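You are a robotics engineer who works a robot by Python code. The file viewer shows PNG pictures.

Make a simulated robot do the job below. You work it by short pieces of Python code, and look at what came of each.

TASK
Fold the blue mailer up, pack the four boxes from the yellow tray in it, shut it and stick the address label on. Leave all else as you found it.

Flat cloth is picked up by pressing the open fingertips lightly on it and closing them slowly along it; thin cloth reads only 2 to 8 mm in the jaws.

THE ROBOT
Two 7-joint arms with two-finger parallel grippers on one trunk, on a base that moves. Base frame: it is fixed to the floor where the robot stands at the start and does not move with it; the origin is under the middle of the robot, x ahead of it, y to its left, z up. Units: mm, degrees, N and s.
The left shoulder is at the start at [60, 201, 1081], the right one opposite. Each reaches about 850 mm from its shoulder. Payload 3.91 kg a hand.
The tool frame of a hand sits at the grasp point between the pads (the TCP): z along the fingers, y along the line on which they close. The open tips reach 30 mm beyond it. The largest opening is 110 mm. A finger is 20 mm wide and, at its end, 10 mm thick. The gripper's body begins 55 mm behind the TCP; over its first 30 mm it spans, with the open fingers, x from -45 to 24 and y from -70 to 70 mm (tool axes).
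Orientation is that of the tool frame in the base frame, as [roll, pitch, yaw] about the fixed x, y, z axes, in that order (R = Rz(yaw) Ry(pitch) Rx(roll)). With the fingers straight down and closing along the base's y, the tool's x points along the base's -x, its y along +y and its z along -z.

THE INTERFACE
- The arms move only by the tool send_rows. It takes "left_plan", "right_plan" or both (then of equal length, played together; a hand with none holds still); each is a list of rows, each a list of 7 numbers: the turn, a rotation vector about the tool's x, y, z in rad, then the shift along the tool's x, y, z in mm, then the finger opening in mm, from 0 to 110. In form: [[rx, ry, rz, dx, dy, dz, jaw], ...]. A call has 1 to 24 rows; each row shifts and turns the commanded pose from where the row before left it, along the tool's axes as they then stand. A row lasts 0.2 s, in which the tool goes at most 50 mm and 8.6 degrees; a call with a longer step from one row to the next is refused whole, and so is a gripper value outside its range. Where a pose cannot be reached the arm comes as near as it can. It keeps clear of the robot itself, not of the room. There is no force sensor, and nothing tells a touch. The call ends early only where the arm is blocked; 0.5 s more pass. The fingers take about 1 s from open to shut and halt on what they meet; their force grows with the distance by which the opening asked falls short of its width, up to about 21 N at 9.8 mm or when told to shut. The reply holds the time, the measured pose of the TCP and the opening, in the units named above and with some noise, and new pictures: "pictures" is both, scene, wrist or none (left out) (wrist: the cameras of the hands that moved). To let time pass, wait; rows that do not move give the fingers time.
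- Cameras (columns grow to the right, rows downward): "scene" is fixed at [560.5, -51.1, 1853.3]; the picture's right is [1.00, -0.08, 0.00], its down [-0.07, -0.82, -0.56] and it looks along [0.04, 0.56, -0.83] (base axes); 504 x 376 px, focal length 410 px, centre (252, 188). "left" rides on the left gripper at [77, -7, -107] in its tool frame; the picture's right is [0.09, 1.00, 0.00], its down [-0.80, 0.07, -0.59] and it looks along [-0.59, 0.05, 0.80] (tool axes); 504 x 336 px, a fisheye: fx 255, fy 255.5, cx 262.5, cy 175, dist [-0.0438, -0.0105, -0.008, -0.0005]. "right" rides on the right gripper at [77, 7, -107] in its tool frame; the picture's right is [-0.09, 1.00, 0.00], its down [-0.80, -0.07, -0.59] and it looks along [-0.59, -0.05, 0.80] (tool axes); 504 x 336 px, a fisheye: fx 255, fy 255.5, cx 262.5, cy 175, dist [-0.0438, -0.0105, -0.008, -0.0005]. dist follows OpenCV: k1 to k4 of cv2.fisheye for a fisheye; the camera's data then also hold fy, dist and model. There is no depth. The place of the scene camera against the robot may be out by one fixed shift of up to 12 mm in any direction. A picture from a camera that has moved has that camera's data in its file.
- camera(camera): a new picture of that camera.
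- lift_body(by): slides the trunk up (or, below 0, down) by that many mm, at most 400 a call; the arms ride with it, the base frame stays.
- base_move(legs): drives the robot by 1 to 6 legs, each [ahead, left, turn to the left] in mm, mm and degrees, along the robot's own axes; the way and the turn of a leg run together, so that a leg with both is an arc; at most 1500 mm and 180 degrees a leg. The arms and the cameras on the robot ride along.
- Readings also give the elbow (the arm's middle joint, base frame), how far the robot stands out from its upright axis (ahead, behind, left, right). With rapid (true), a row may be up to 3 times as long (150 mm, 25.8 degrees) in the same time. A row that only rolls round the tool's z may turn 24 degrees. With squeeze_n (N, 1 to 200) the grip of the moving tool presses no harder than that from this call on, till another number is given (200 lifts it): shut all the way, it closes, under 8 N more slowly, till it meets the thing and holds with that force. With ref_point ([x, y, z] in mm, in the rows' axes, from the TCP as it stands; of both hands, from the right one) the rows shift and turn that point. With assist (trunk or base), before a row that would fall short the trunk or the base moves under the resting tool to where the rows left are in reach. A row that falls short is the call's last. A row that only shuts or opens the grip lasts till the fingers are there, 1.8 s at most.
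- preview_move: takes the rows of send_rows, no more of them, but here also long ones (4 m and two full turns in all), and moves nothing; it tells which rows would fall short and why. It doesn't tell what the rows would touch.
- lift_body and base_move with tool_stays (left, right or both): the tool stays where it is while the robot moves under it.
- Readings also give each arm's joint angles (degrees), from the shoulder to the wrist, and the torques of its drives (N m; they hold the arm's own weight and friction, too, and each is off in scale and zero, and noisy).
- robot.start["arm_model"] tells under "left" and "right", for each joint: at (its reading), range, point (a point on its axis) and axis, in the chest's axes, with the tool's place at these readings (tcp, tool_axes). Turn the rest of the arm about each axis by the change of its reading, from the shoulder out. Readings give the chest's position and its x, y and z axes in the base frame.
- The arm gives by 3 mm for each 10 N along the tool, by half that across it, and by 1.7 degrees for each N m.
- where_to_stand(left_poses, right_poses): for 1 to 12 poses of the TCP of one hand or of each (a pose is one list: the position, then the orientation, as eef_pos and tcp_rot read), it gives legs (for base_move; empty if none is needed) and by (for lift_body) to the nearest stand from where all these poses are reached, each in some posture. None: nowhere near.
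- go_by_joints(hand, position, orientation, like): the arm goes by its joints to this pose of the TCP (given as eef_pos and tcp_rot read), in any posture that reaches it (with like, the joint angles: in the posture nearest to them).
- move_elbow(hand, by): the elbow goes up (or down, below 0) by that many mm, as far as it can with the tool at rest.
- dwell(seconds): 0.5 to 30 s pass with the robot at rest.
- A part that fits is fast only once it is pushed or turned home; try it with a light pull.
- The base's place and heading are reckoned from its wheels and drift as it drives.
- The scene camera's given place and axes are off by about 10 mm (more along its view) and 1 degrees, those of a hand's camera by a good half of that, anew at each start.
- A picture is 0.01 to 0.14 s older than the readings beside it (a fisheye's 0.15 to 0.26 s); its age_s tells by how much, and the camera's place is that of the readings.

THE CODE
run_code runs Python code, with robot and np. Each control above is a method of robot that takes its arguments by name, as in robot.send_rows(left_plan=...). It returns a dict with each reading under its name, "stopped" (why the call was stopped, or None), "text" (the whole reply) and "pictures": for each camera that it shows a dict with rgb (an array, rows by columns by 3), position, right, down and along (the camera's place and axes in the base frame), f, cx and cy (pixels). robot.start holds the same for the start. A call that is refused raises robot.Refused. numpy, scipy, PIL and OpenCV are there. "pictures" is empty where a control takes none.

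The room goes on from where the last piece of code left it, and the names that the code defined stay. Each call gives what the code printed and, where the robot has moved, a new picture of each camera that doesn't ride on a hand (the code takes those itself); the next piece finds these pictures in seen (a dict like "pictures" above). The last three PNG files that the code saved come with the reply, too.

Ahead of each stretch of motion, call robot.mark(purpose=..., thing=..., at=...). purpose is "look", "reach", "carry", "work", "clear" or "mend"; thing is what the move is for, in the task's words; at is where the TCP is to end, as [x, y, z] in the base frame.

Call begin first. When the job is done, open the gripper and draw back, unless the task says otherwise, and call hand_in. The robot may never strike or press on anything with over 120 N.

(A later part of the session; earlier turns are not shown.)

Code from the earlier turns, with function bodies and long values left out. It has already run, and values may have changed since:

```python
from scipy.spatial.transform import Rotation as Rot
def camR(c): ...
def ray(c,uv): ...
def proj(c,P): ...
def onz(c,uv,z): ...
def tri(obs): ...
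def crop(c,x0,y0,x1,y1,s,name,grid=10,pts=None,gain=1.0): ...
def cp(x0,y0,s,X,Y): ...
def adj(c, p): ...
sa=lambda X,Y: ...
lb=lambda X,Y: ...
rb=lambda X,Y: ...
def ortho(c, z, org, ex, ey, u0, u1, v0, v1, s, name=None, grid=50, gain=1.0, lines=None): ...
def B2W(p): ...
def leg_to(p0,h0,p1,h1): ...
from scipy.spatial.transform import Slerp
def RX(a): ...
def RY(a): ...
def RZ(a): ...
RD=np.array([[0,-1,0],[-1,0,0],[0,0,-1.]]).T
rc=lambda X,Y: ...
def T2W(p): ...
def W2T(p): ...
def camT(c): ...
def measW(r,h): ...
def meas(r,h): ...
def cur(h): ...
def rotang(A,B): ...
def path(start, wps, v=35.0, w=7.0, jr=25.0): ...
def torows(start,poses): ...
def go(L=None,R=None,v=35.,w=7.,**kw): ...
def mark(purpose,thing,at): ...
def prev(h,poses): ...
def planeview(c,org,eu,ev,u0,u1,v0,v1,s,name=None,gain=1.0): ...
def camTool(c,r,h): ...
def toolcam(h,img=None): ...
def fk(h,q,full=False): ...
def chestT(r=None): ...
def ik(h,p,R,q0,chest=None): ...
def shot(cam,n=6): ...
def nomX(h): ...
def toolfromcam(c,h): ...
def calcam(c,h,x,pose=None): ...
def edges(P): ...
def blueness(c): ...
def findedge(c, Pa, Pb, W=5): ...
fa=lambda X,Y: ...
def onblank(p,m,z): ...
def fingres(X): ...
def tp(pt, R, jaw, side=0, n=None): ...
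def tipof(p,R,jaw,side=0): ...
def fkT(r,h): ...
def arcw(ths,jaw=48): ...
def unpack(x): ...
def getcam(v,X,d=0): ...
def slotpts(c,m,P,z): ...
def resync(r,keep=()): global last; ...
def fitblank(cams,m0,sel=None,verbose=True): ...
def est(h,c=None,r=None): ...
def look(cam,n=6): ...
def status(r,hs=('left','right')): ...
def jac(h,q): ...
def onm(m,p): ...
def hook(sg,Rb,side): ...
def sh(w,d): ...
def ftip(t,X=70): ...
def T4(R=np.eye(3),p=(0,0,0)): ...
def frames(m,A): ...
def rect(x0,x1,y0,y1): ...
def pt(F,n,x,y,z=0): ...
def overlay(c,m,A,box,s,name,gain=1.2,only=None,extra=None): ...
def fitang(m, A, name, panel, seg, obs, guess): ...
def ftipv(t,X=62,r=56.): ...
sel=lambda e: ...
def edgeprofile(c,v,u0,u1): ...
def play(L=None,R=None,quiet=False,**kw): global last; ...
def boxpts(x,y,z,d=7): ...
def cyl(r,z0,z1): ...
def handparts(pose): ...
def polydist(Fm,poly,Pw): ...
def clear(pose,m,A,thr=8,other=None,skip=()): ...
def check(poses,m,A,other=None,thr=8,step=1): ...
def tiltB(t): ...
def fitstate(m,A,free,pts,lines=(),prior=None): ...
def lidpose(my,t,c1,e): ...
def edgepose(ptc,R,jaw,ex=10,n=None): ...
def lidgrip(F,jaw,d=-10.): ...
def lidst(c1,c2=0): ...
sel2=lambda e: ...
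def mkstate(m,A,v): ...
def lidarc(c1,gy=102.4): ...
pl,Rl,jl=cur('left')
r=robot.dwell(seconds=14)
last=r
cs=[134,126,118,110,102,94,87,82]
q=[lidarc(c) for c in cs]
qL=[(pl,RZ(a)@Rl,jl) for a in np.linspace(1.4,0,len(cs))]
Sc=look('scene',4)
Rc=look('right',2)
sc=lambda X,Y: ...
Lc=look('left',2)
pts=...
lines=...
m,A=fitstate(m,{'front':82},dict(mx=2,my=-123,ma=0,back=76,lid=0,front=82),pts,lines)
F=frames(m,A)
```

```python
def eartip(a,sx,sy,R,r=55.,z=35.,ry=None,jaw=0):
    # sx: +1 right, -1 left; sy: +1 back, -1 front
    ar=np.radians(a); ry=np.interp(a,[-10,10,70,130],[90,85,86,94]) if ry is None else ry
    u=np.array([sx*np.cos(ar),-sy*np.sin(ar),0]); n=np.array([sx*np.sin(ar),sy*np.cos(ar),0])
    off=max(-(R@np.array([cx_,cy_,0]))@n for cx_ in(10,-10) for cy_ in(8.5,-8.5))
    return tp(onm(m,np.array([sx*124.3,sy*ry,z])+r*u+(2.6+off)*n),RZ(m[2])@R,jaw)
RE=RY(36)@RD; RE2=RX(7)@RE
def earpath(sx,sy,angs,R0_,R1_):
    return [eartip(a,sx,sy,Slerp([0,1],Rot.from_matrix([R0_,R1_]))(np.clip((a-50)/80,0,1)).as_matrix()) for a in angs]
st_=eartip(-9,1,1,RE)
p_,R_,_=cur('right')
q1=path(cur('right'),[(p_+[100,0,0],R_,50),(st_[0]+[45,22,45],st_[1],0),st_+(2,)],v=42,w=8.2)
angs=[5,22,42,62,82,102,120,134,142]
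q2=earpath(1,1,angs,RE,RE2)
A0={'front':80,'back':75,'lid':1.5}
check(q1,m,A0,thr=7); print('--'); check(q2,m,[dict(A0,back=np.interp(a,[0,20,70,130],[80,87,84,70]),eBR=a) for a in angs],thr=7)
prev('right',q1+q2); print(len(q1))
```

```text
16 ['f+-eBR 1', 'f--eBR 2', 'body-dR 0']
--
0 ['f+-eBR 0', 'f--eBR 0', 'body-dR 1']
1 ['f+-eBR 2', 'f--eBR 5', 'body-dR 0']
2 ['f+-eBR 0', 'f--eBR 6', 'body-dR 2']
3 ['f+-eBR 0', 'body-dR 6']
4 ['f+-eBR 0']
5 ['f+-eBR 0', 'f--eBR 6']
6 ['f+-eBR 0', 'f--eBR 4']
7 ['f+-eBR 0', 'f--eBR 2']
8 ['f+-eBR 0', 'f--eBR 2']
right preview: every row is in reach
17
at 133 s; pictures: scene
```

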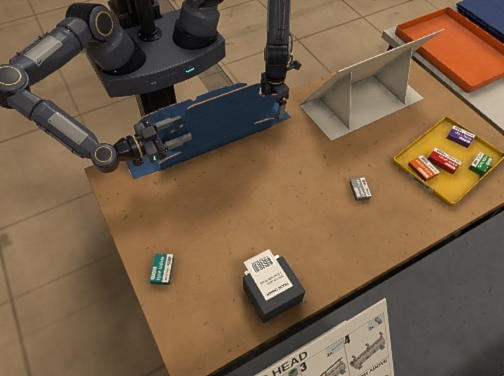

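```python
RE=RY(50)@RD; RE2=RX(7)@RY(34)@RD
st_=eartip(-15,1,1,RE)
q1=path(cur('right'),[(p_+[100,0,0],R_,50),(st_[0]+[45,16,35],st_[1],0),st_+(2,)],v=42,w=8.2)
angs=[3,22,42,62,82,102,120,134,142]
q2=earpath(1,1,angs,RE,RE2)
check(q1,m,A0,thr=7); print('--'); check(q2,m,[dict(A0,back=np.interp(a,[0,20,70,130],[80,87,84,70]),eBR=a) for a in angs],thr=7)
prev('right',q1+q2)
mark('reach','blue mailer back ear',st_[0]); play(R=q1,quiet=True)
Rc=look('right',2); overlay(Rc,m,A0,(0,0,504,240),3,'b.png')
mark('work','blue mailer back ear',q2[-1][0]); play(R=q2)
Sc=look('scene',3); Rc=look('right',2); A1=dict(A0,back=70,eBR=140)
overlay(Sc,m,A1,(90,20,320,210),6,'c.png'); overlay(Rc,m,A1,(0,0,504,240),3,'a.png')
```

```text
--
0 ['f+-eBR 0', 'f--eBR 0']
1 ['f+-eBR 2', 'f--eBR 4']
2 ['f+-eBR 1', 'f--eBR 5']
3 ['f+-eBR 0', 'f--eBR 6', 'body-dR 7']
4 ['f+-eBR 0', 'f--eBR 6']
5 ['f+-eBR 0', 'f--eBR 6']
6 ['f+-eBR 0', 'f--eBR 4']
7 ['f+-eBR 0', 'f--eBR 3']
8 ['f+-eBR 0', 'f--eBR 2']
right preview: every row is in reach
right cmd [110.3 -79.9  59.7] err [-0.5  0.6  0.3] rot [-0.1  0.2 -0.1] jaw 0.0 q [ 16  46  14 111  13  20 -21] tq [-6.38, -10.87, 2.76, -2.2, 0.23, 0.25, 0.01]
at 138 s; pictures: scene, b.png, c.png, a.png
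```

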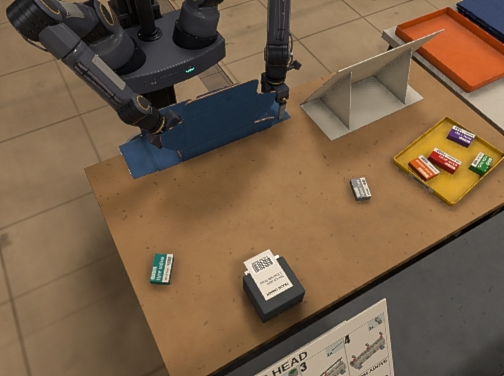

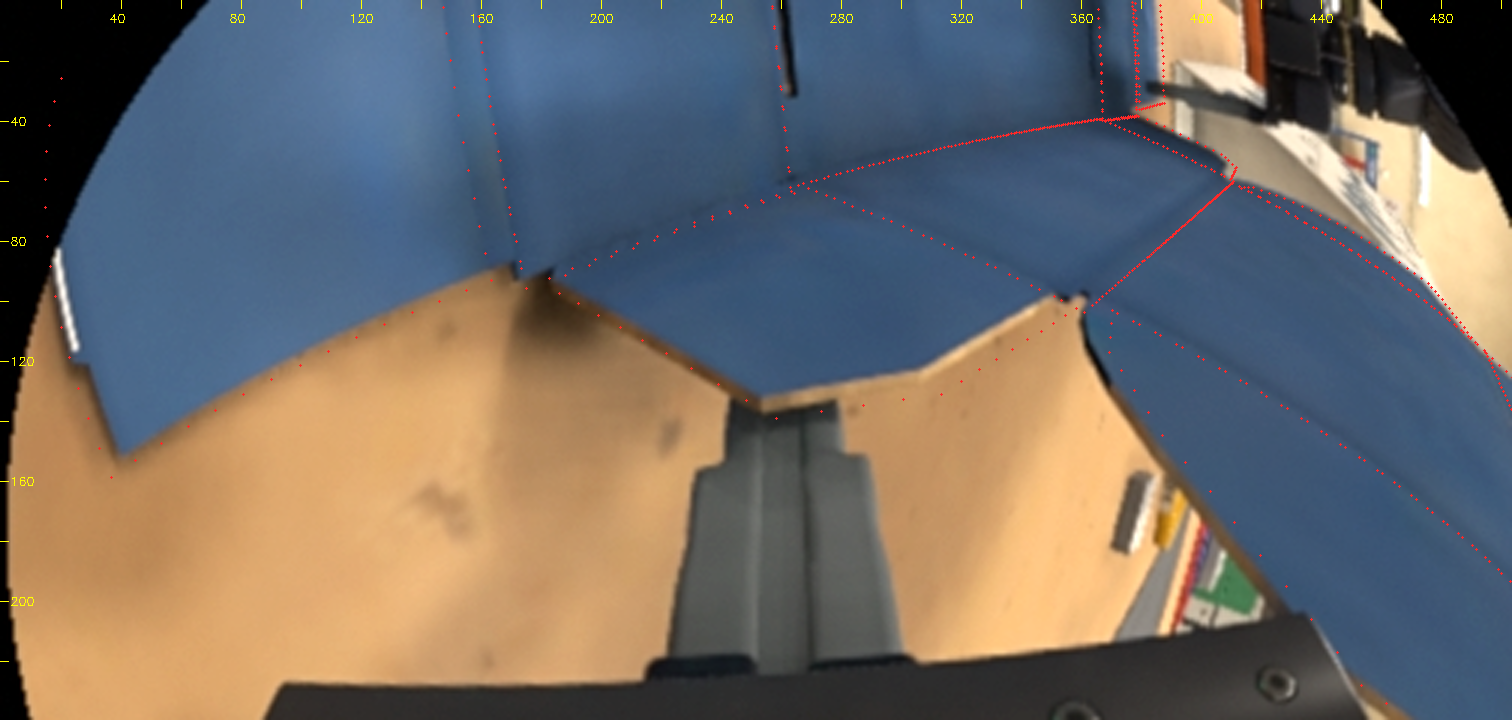

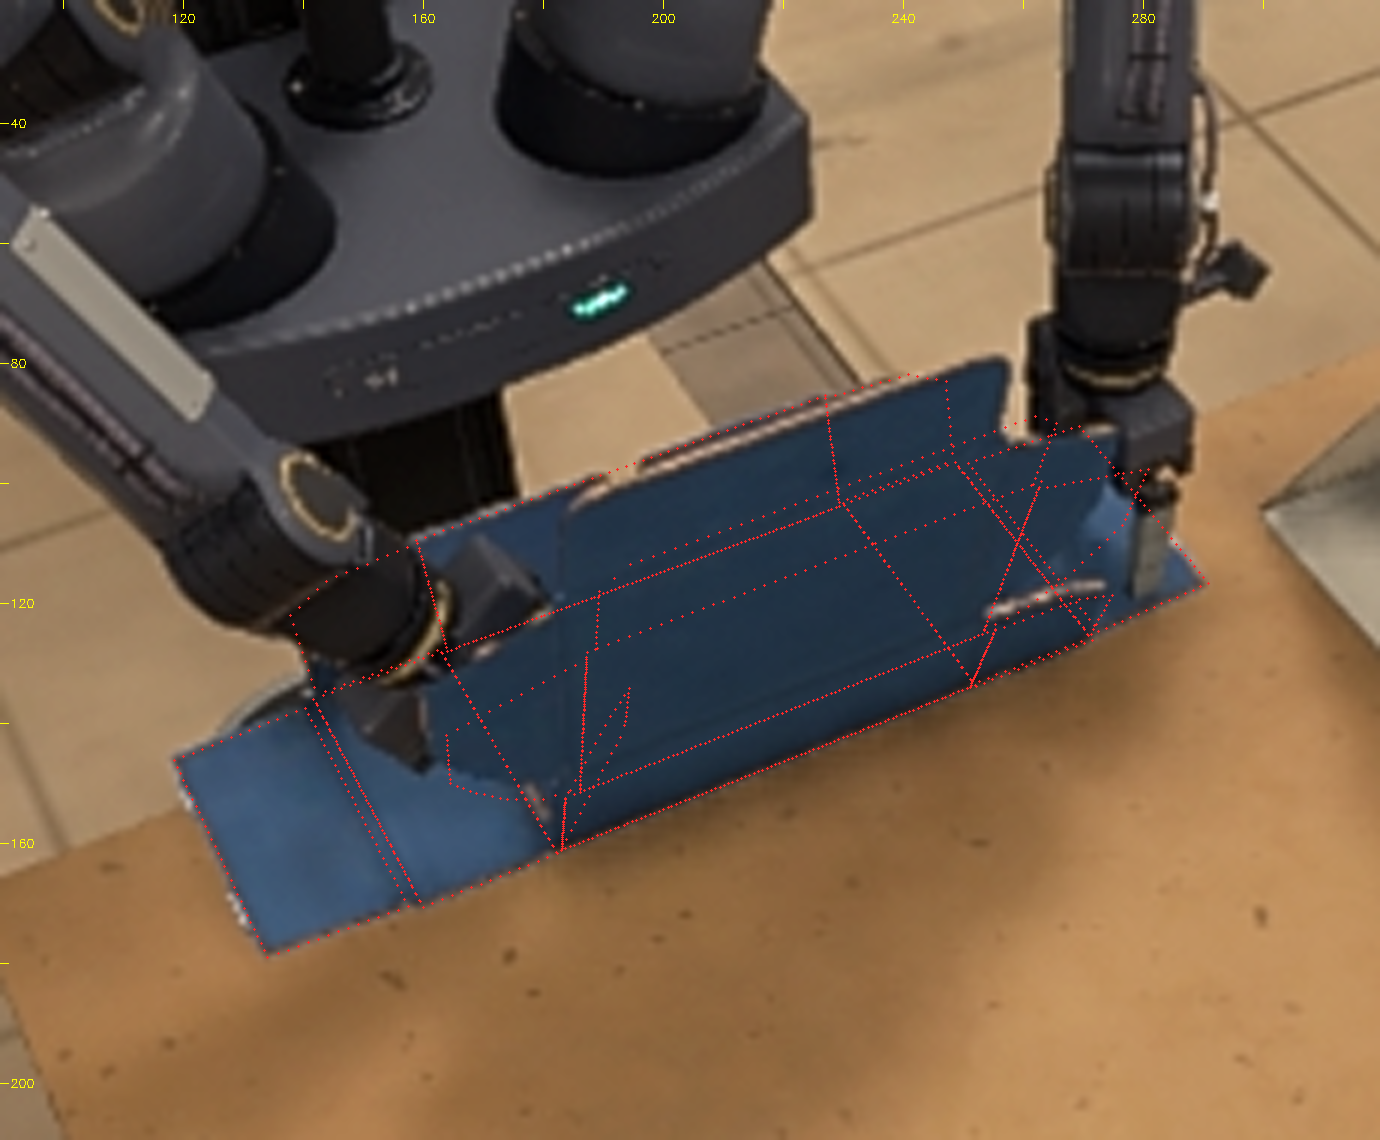

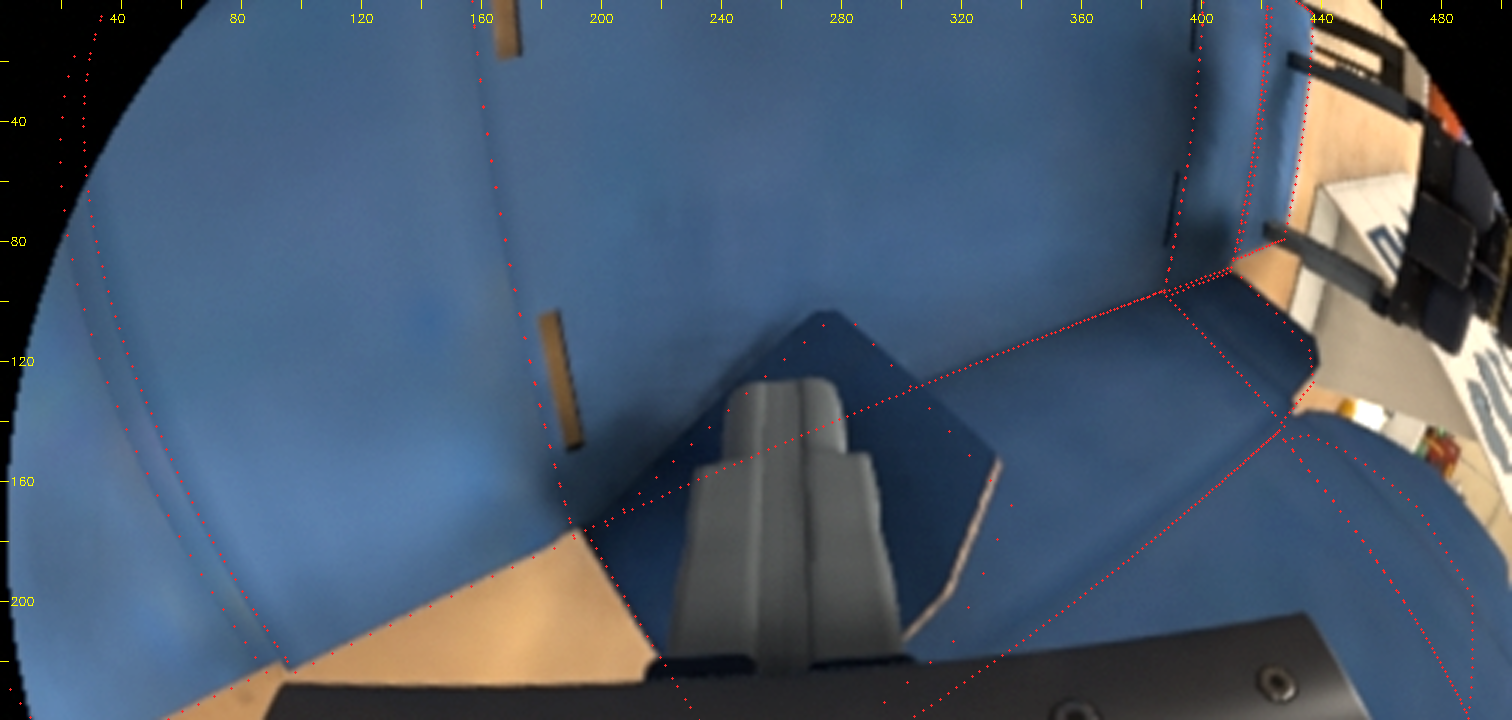

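```python
def fitear(c,nm,wall,p1,p2,p3,g,wg,extra=()):
    return fitstate(m,A0,{wall:wg,nm:g},[(c,rc(*p),nm,xy) for p,xy in((p1,(75.5,4.5,-2.6)),(p2,(77,58,-2.6)),(p3,(53,71,-2.6))) if p]+list(extra))
fitear(Rc,'eBR','back',(828,311),(997,457),(945,592),138,79);
play(R=earpath(1,1,[148,153],RE,RE2))
Rc=look('right',2); overlay(Rc,m,dict(A0,back=77,eBR=148),(0,0,504,240),3,'a.png')
```

```text
{'back': 78.5, 'eBR': 145.1} rms 0.71 max 1.6
right cmd [102.3 -72.3  59.7] err [-0.7  0.1  0.4] rot [-0.2  0.3 -0. ] jaw 0.0 q [ 14  47  14 109  14  20 -20] tq [-6.94, -11.46, 2.51, -2.23, 0.24, 0.09, 0.05]
at 139 s; pictures: scene, a.png
```

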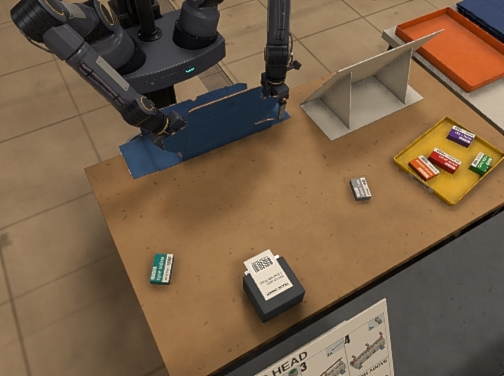

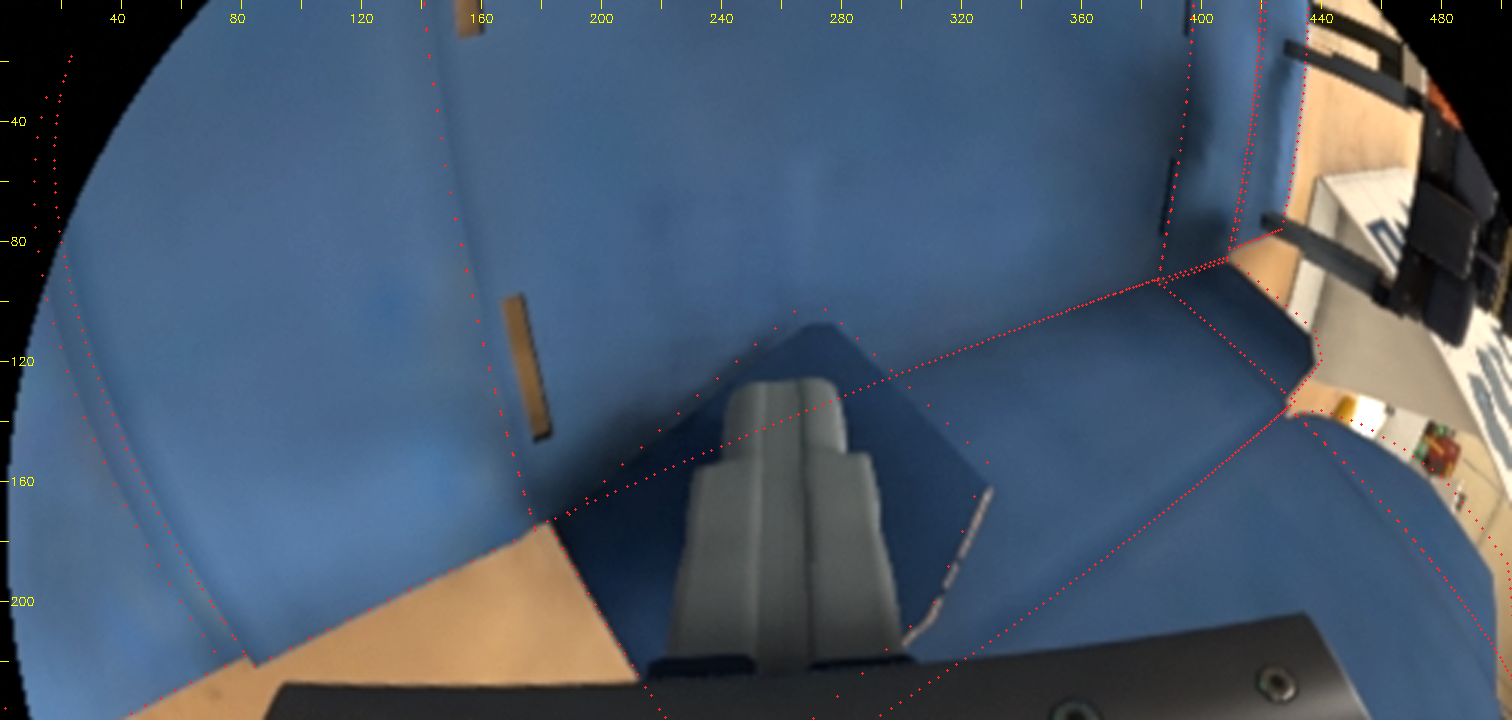

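```python
fitear(Rc,'eBR','back',(820,323),(989,487),(930,617),150,77);
r=robot.dwell(seconds=8); last=r
back=earpath(1,1,[135,112,90,70],RE2,RE2)
REF=RY(30)@RD
stF=eartip(-13,1,-1,REF)
q1=back+path(back[-1],[tp(onm(m,[190,-5,38]),REF,0),tp(onm(m,[226,-70,38]),REF,0),tp(onm(m,[222,-112,36]),REF,0),stF],v=40)
angs=[3,22,42,62,82,102,120,136,148,154]
q2=earpath(1,-1,angs,REF,REF)
check(q1[4:],m,dict(A0,eBR=88),thr=7); print('--'); check(q2,m,[dict(A0,eBR=88,front=np.interp(a,[0,20,70,130],[82,88,86,78]),eFR=a) for a in angs],thr=7)
prev('right',q1+q2)
mark('reach','blue mailer front ear',stF[0]); play(R=q1[:6],quiet=True)
Rc=look('right',2); overlay(Rc,m,dict(A0,eBR=90,back=77),(0,0,504,240),3,'a.png')
```

```text
{'back': 74.7, 'eBR': 153.8} rms 0.27 max 0.8
--
0 ['f+-eFR 0', 'f--eFR 0']
1 ['f+-eFR 2', 'f--eFR 6']
2 ['f+-eFR 1']
3 ['f+-eFR 0']
4 ['f+-eFR 0']
5 ['f+-eFR 0', 'f--eFR 6']
6 ['f+-eFR 0', 'f--eFR 3']
7 ['f+-eFR 0', 'f--eFR 0']
8 ['f+-eFR 0', 'f--eFR 0']
9 ['f+-eFR 0', 'f--eFR 0']
right preview: every row is in reach
at 149 s; pictures: scene, a.png
```

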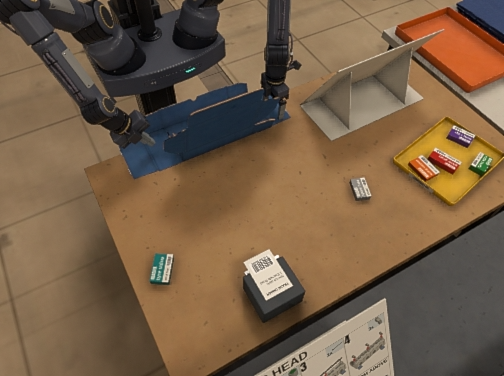

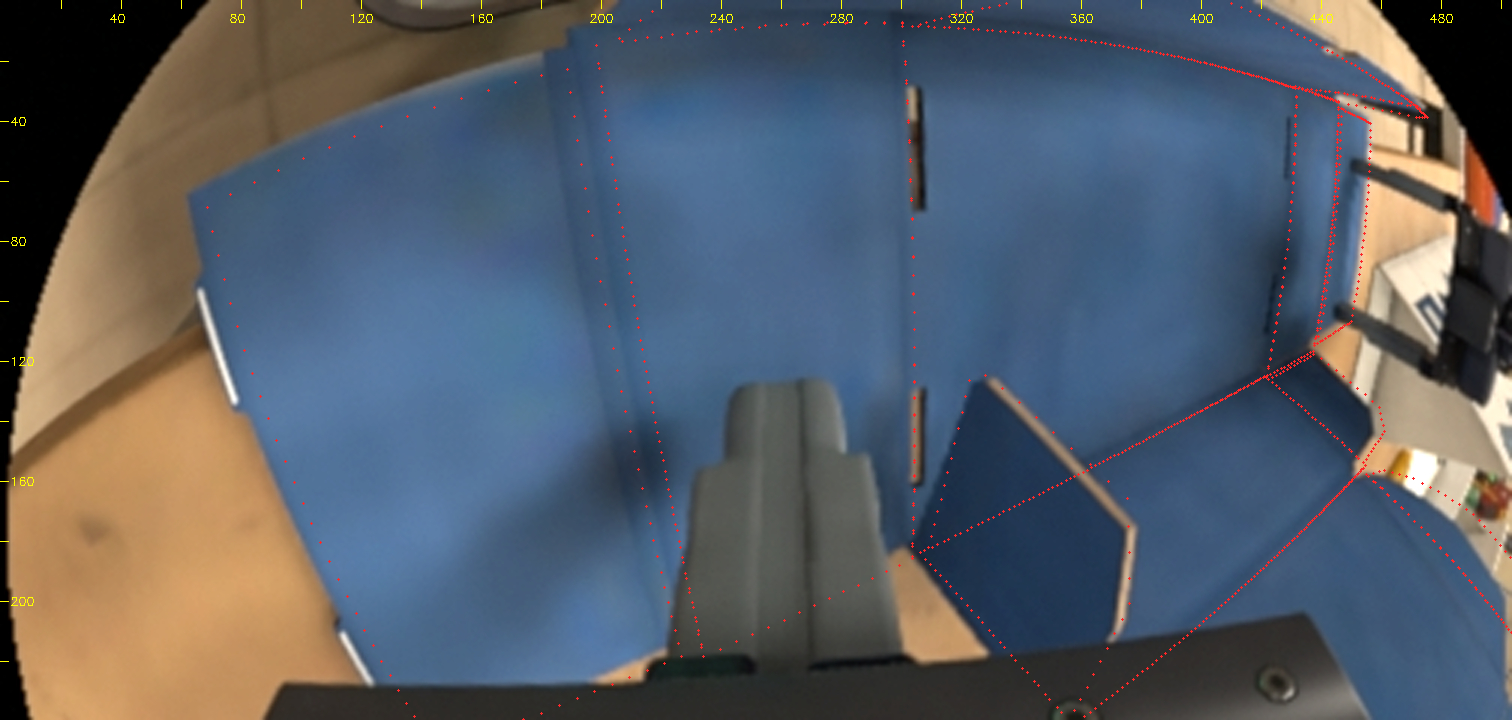

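```python
fitstate(m,A0,{'back':75,'eBR':90},[(Rc,rc(993,378),'eBR',(77,8,0)),(Rc,rc(1137,528),'eBR',(77,58,0)),(Rc,rc(1122,630),'eBR',(53,71,0))]);
play(R=q1[6:],quiet=True)
Rc=look('right',2); overlay(Rc,m,dict(A0,eBR=90),(0,0,504,240),3,'b.png')
mark('work','blue mailer front ear',q2[-1][0]); play(R=q2)
Rc=look('right',2); overlay(Rc,m,dict(A0,eBR=90,eFR=153,front=77),(0,0,504,240),3,'a.png')
```

```text
{'back': 73.4, 'eBR': 88.9} rms 1.1 max 2.1
right cmd [  98.8 -182.2   61. ] err [-1.   0.8  0.4] rot [-0.  -0.2 -0. ] jaw 0.0 q [ 10  40  10 128  14  12 -14] tq [-5.23, -8.83, 2.16, -0.73, 0.17, 0.33, -0.03]
at 153 s; pictures: scene, b.png, a.png
```

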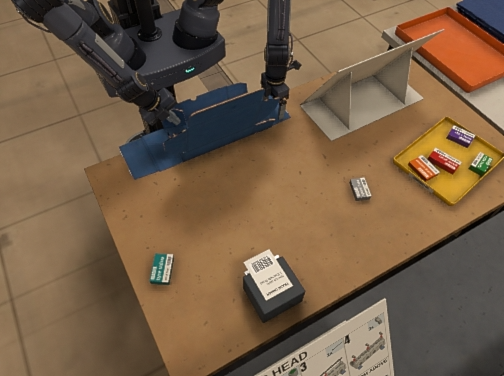

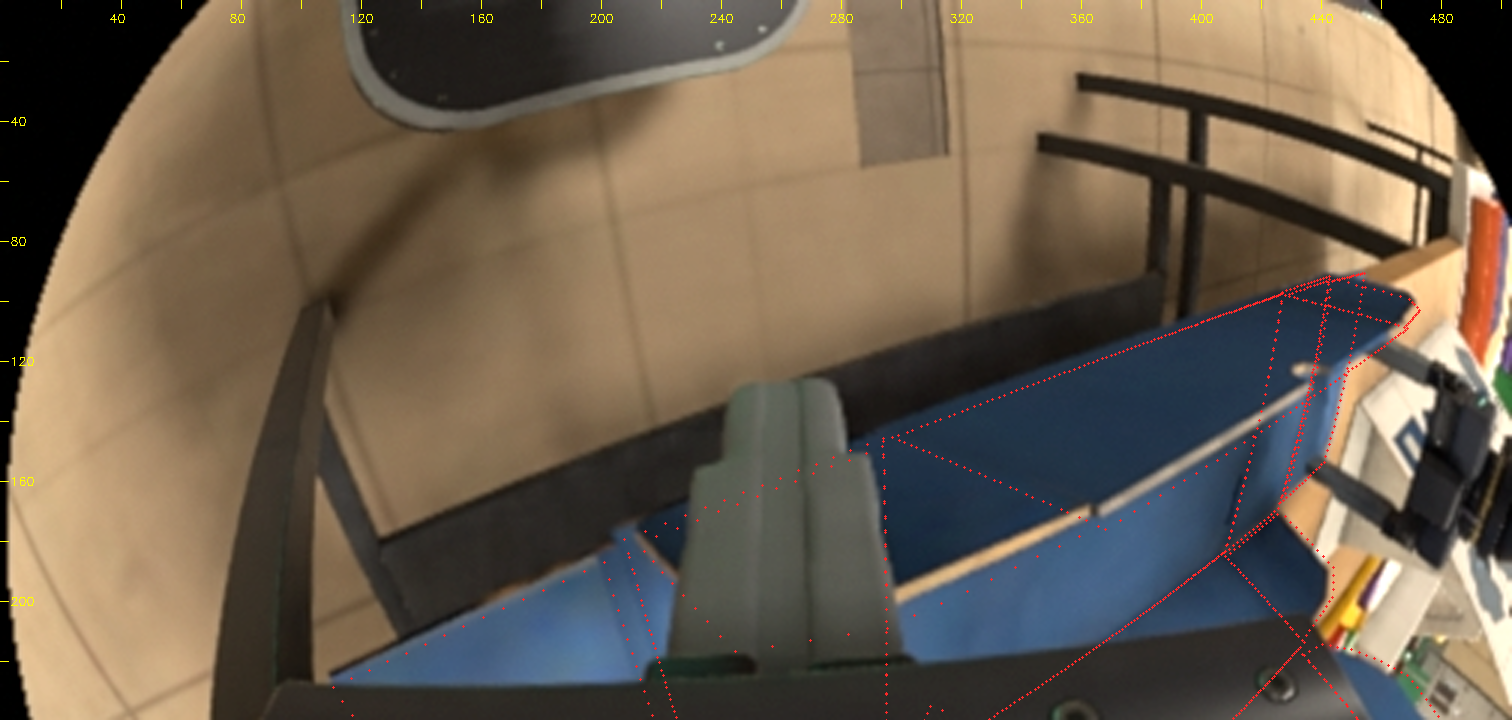

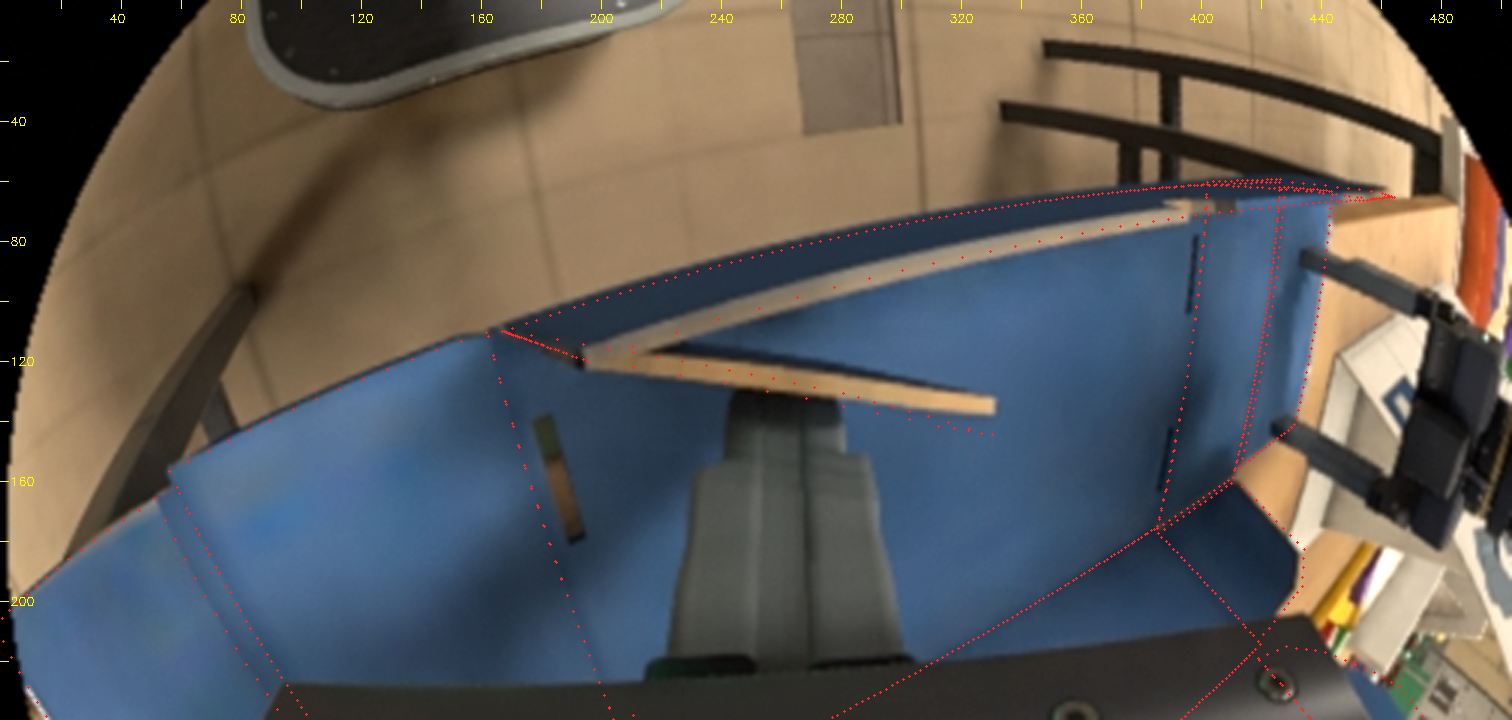

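```python
r=robot.dwell(seconds=8); last=r
def sideR(sx,lam): return RZ(m[2])@RY(sx*lam)@RD      # lam>0: leaning outward
def sidept(sx,x,y,z): return onm(m,[sx*x,y,z])
back=earpath(1,-1,[135,112,90,68],REF,REF)
preR=tp(sidept(1,286-12+34,-60,-14+34),sideR(1,45),30,-1)
qR=back+path(back[-1],[tp(onm(m,[215,-50,48]),sideR(1,36),12),preR],v=38)
RLh=RY(-15)@RZ(-90)@RD
qL=[cur('left')]*4+path(cur('left'),[(cur('left')[0]+[0,0,26],None,None,1),edgepose([-80,m[1]-3,16],RLh,90,10,4),edgepose([-80,m[1]-3,5],RLh,90,10,1),edgepose([-80,m[1]-3,-5],RLh,90,10,1)])
A0={'front':79,'back':74,'lid':1.5,'eBR':89,'eFR':90}
check(qR[4:],m,A0,thr=7,other=qL[4:]); print('L'); check(qL[4:],m,A0,thr=9); prev('right',qR); prev('left',qL); print(len(qL),len(qR))
mark('reach','blue mailer side wall',preR[0]); play(qL,qR)
Sc=look('scene',4); Rc=look('right',3); Lc=look('left',3)
overlay(Sc,m,A0,(90,20,320,210),6,'c.png'); overlay(Rc,m,A0,(0,0,504,240),3,'a.png'); overlay(Lc,m,A0,(0,0,504,240),3,'b.png')
```

```text
L
5 ['f+-base 3', 'f--base 3']
6 ['f+-base 0', 'f+-TABLE -5', 'f--base 0']
right preview: every row is in reach
left preview: every row is in reach
11 9
left cmd [ -78.1 -127.4   26.6] err [-0.5  1.1  7.1] rot [ 0.   0.  -0.1] jaw 91.3 q [  6  49  14 114 -41  24 -48] tq [-3.39, -7.05, 0.0, -0.17, -0.21, 0.07, -0.01]
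right cmd [ 321.  -188.5   51.8] err [-0.8  1.1  0. ] rot [-0.1  0.2 -0. ] jaw 30.0 q [ 56  39  15 108  12  51 -50] tq [-4.77, -11.6, 1.83, -1.33, 0.31, 0.8, 0.09]
at 164 s; pictures: scene, c.png, a.png, b.png
```

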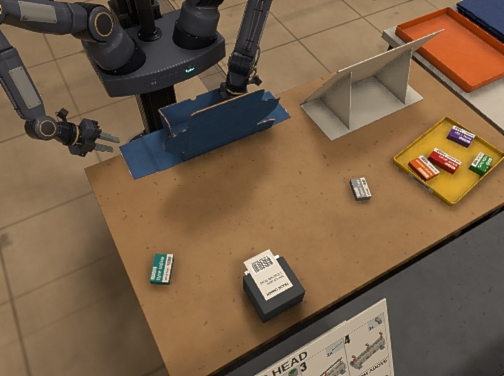

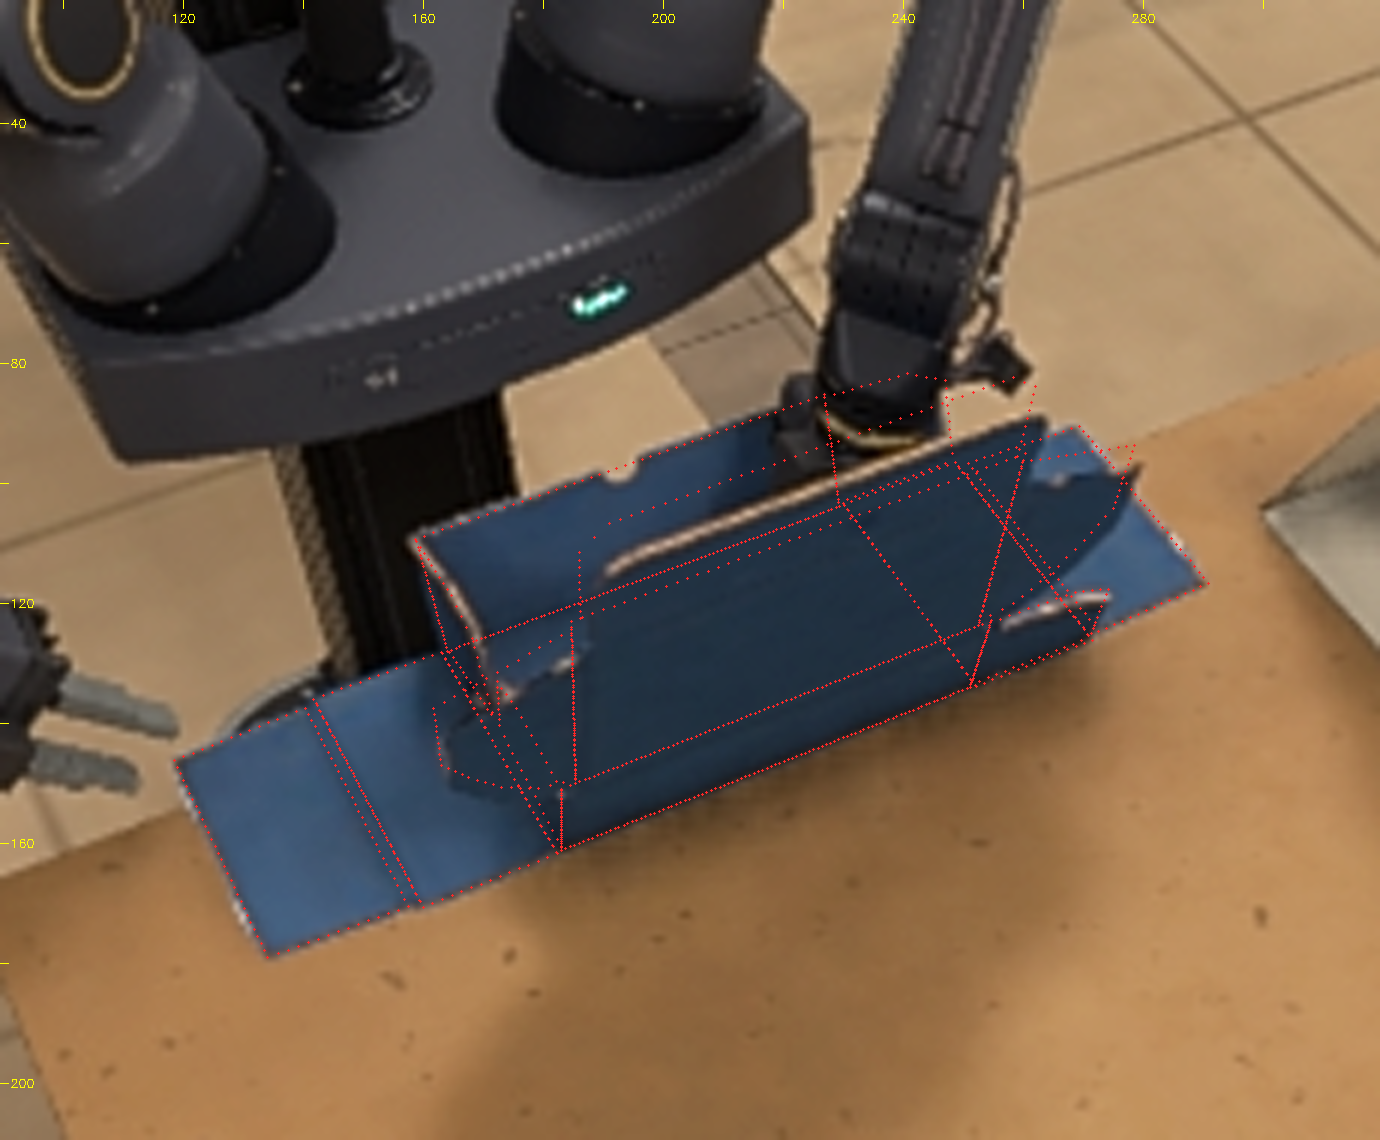

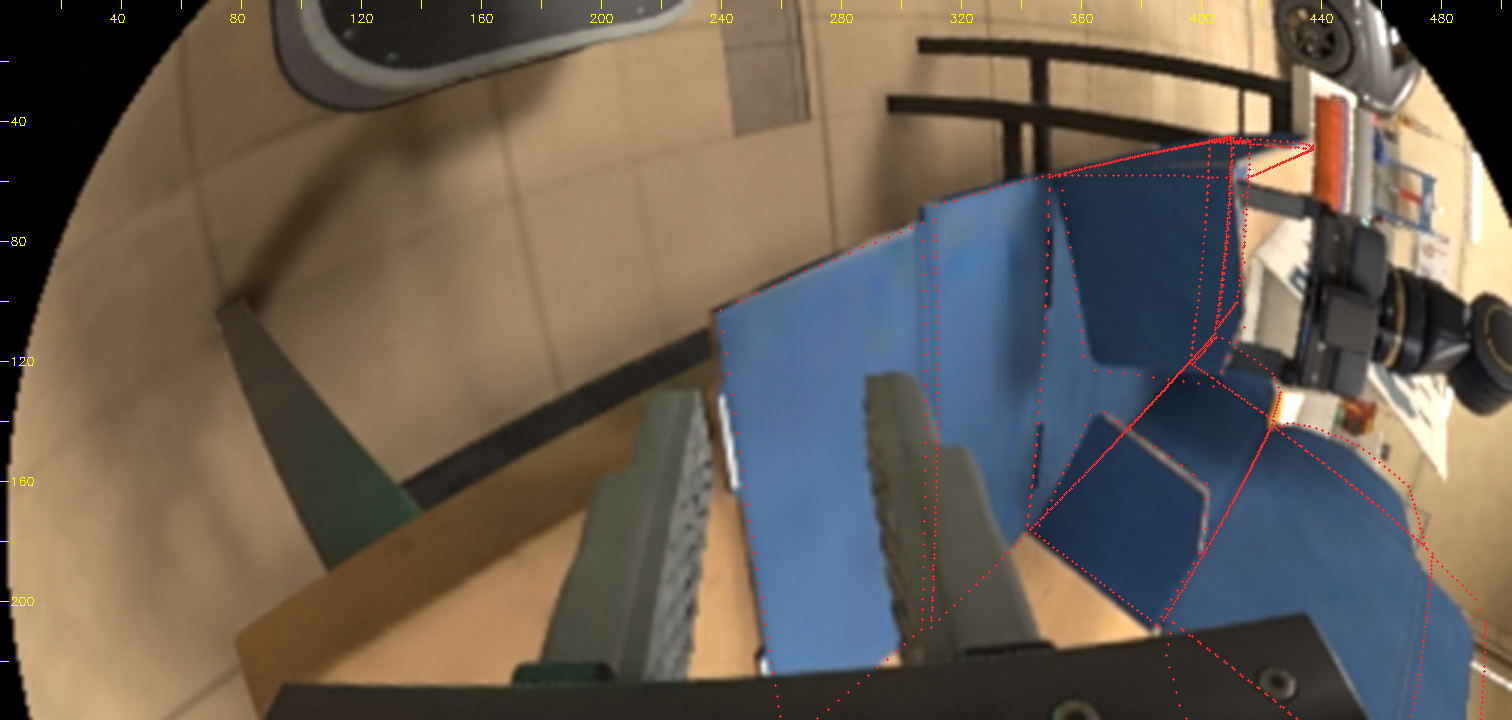

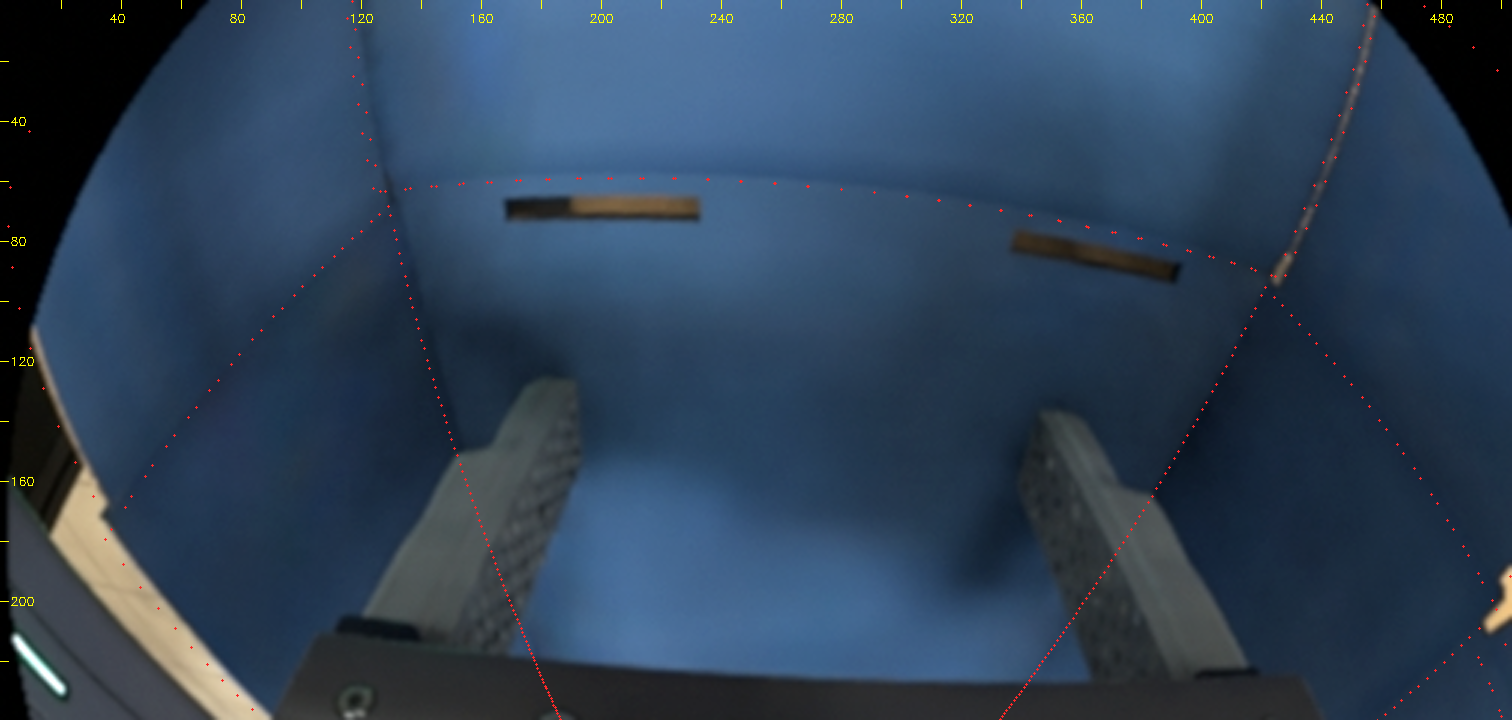

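```python
def sidestate(sx,th,be,A_=None):
    s_='R' if sx>0 else 'L'; return dict(A_ or A0,**{'o'+s_:th,'i'+s_:be})
def scoop(sx,be,d,y):
    F=frames(m,sidestate(sx,0,be)); e=pt(F,'iR' if sx>0 else 'iL',78.5,y,-2.6); R=sideR(sx,45)
    j=d*np.tan(np.radians(45-be))+2.6/np.cos(np.radians(45-be))+3.5
    return tp(e+d*R[:,2],R,j,-sx)
def pinchpose(sx,th,el,y,s0=46,jaw=0):
    F=frames(m,sidestate(sx,th,el-th)); return tp(pt(F,'iR' if sx>0 else 'iL',s0,y,-1.3),sideR(sx,90-el),jaw)
q=path(cur('right'),[tp(sidept(1,277,-60,-14),sideR(1,45),30,-1,2)])
bs=[(4,21,-60),(12,24,-60),(22,27,-60),(32,30,-58),(40,32,-44)]
q+=[scoop(1,*b) for b in bs]+[pinchpose(1,0,45,-28,46,6)]
check(q,m,[A0,A0]+[sidestate(1,0,b[0]) for b in bs]+[sidestate(1,0,45)],thr=5)
els=np.arange(53,126,8); q2=[pinchpose(1,0,e,-28) for e in els]
print('--'); check(q2,m,[sidestate(1,0,e) for e in els],thr=-1,other=[cur('left')]); print([o for o in clear(q2[-1],m,sidestate(1,0,els[-1]),14,cur('left')) if 'iR' not in o])
prev('right',q+q2)
mark('work','blue mailer side wall',q[-1][0]); play(R=q,quiet=True)
go(R=[(None,None,0,1)],squeeze_n=8)
Sc=look('scene',3); Rc=look('right',2)
overlay(Sc,m,sidestate(1,0,45),(90,20,320,210),6,'c.png'); overlay(Rc,m,sidestate(1,0,45),(0,0,504,240),3,'a.png')
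```

```text
1 ['f+-iR 5', 'f--iR 4']
2 ['f+-iR 3', 'f--iR 2']
3 ['f+-iR 3', 'f--iR 1']
4 ['f+-iR 3', 'f--iR 2']
5 ['f+-iR 3', 'f--iR 1']
6 ['f+-iR 3', 'f--iR 0']
7 ['f+-iR 2', 'f--iR 2']
--
['f+-eFR 10']
right preview: every row is in reach
right cmd [ 266.9 -155.8   57.7] err [-3.1  1.1 -0.7] rot [0.2 0.8 0.4] jaw 4.0 q [ 48  41  17 110  15  45 -45] tq [-3.24, -11.97, 1.6, -3.63, 0.28, -0.23, 0.16]
at 166 s; pictures: scene, c.png, a.png
```

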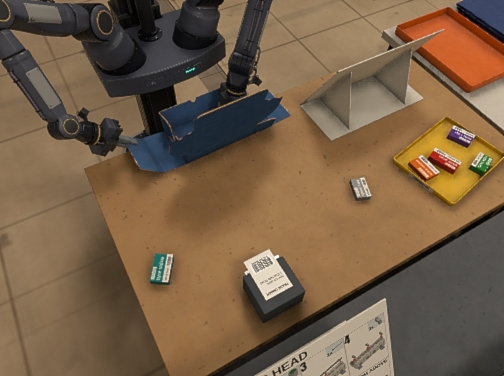

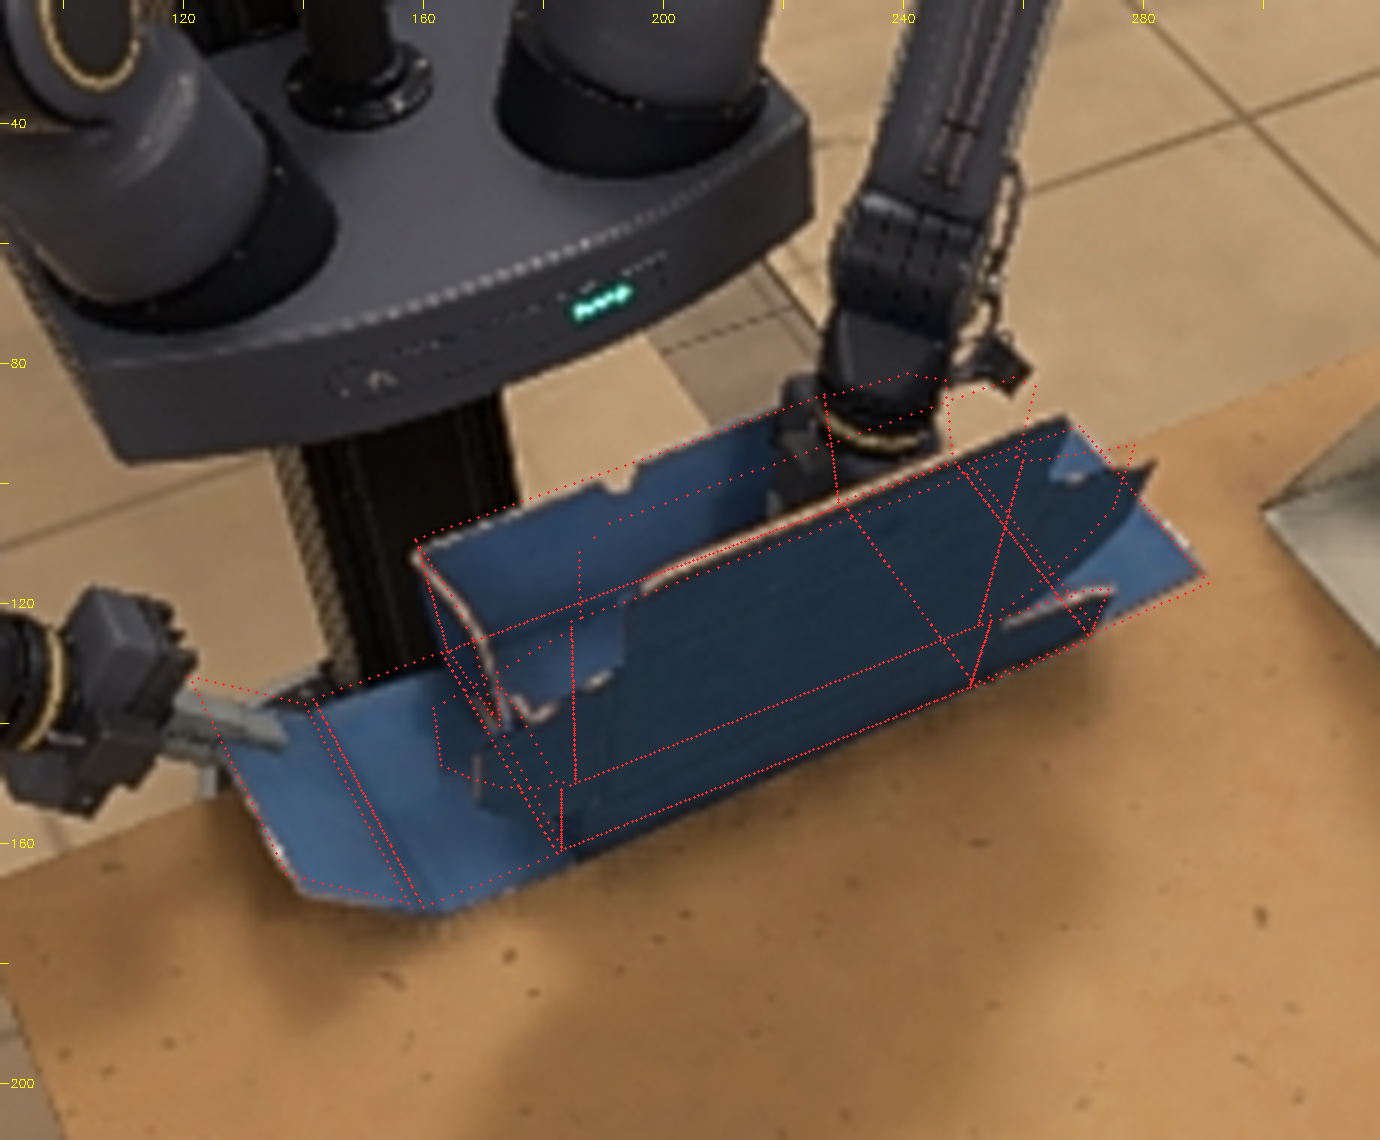

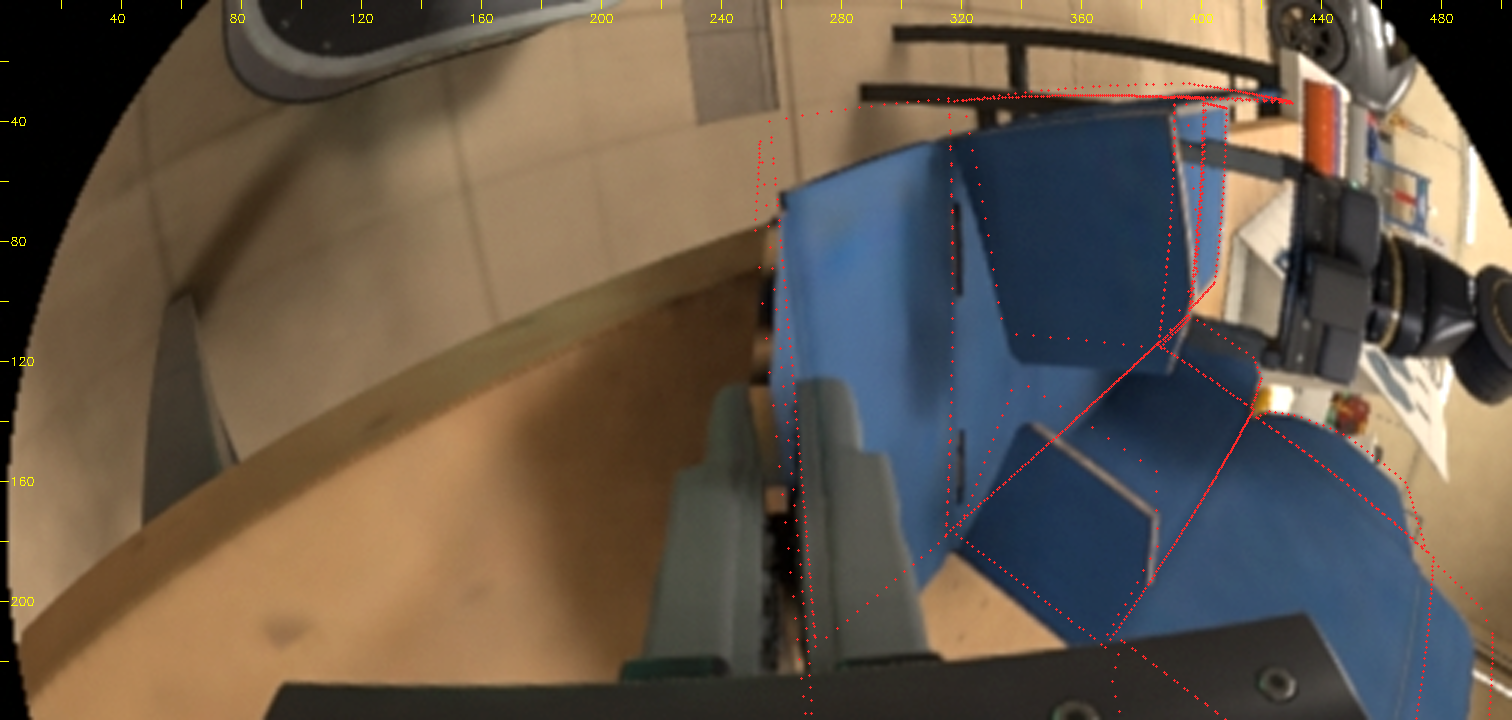

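```python
Lc=look('left',3)
pts=[(Sc,sc(300,893),'iR',(76,75)),(Sc,sc(432,915),'oR',(76,82)),(Sc,sc(1205,574),'iL',(76,75)),(Sc,sc(1076,425),'iL',(76,-75)),(Sc,sc(411,551),'front',(-124.3,76.3)),(Sc,sc(1114,590),'eBL',(77,58,-1.3)),(Sc,sc(1005,626),'eBL',(0,74.5,-1.3)),
(Rc,rc(781,192),'oR',(76,-82)),(Rc,rc(957,250),'base',(121.2,-42.7)),(Rc,rc(961,468),'base',(121.2,42.7)),(Rc,rc(1032,424),'eBR',(77,8,-1.3)),(Rc,rc(1157,514),'eBR',(77,58,-1.3)),(Rc,rc(1172,372),'eFR',(77,58,-2.6)),(Rc,rc(1173,113),'eFR',(0,74.5,-1.3))]
m0=m.copy()
m,A=fitstate(m,A0,dict(mx=3,my=-119,ma=1.5,back=70,front=78,oR=0,iR=45,eBR=89,eFR=90),pts)
ml=fitblank([Lc],m,lambda e:False) 
F=frames(m,A); pe,Re=est('right'); print((np.linalg.inv(F['iR'])@np.r_[tipof(pe,Re,0),1])[:3])
overlay(Rc,m,A,(0,0,504,240),3,'a.png'); overlay(Lc,m,A,(0,0,504,240),3,'b.png')
```

```text
{'mx': 4.2, 'my': -117.7, 'ma': 1.7, 'back': 71.7, 'front': 75.8, 'oR': 4.7, 'iR': 38.7, 'eBR': 90.4, 'eFR': 95.9} rms 0.66 max 2.2
too few
[ 37.2 -43.9  -1.1]
at 166 s; pictures: a.png, b.png
```

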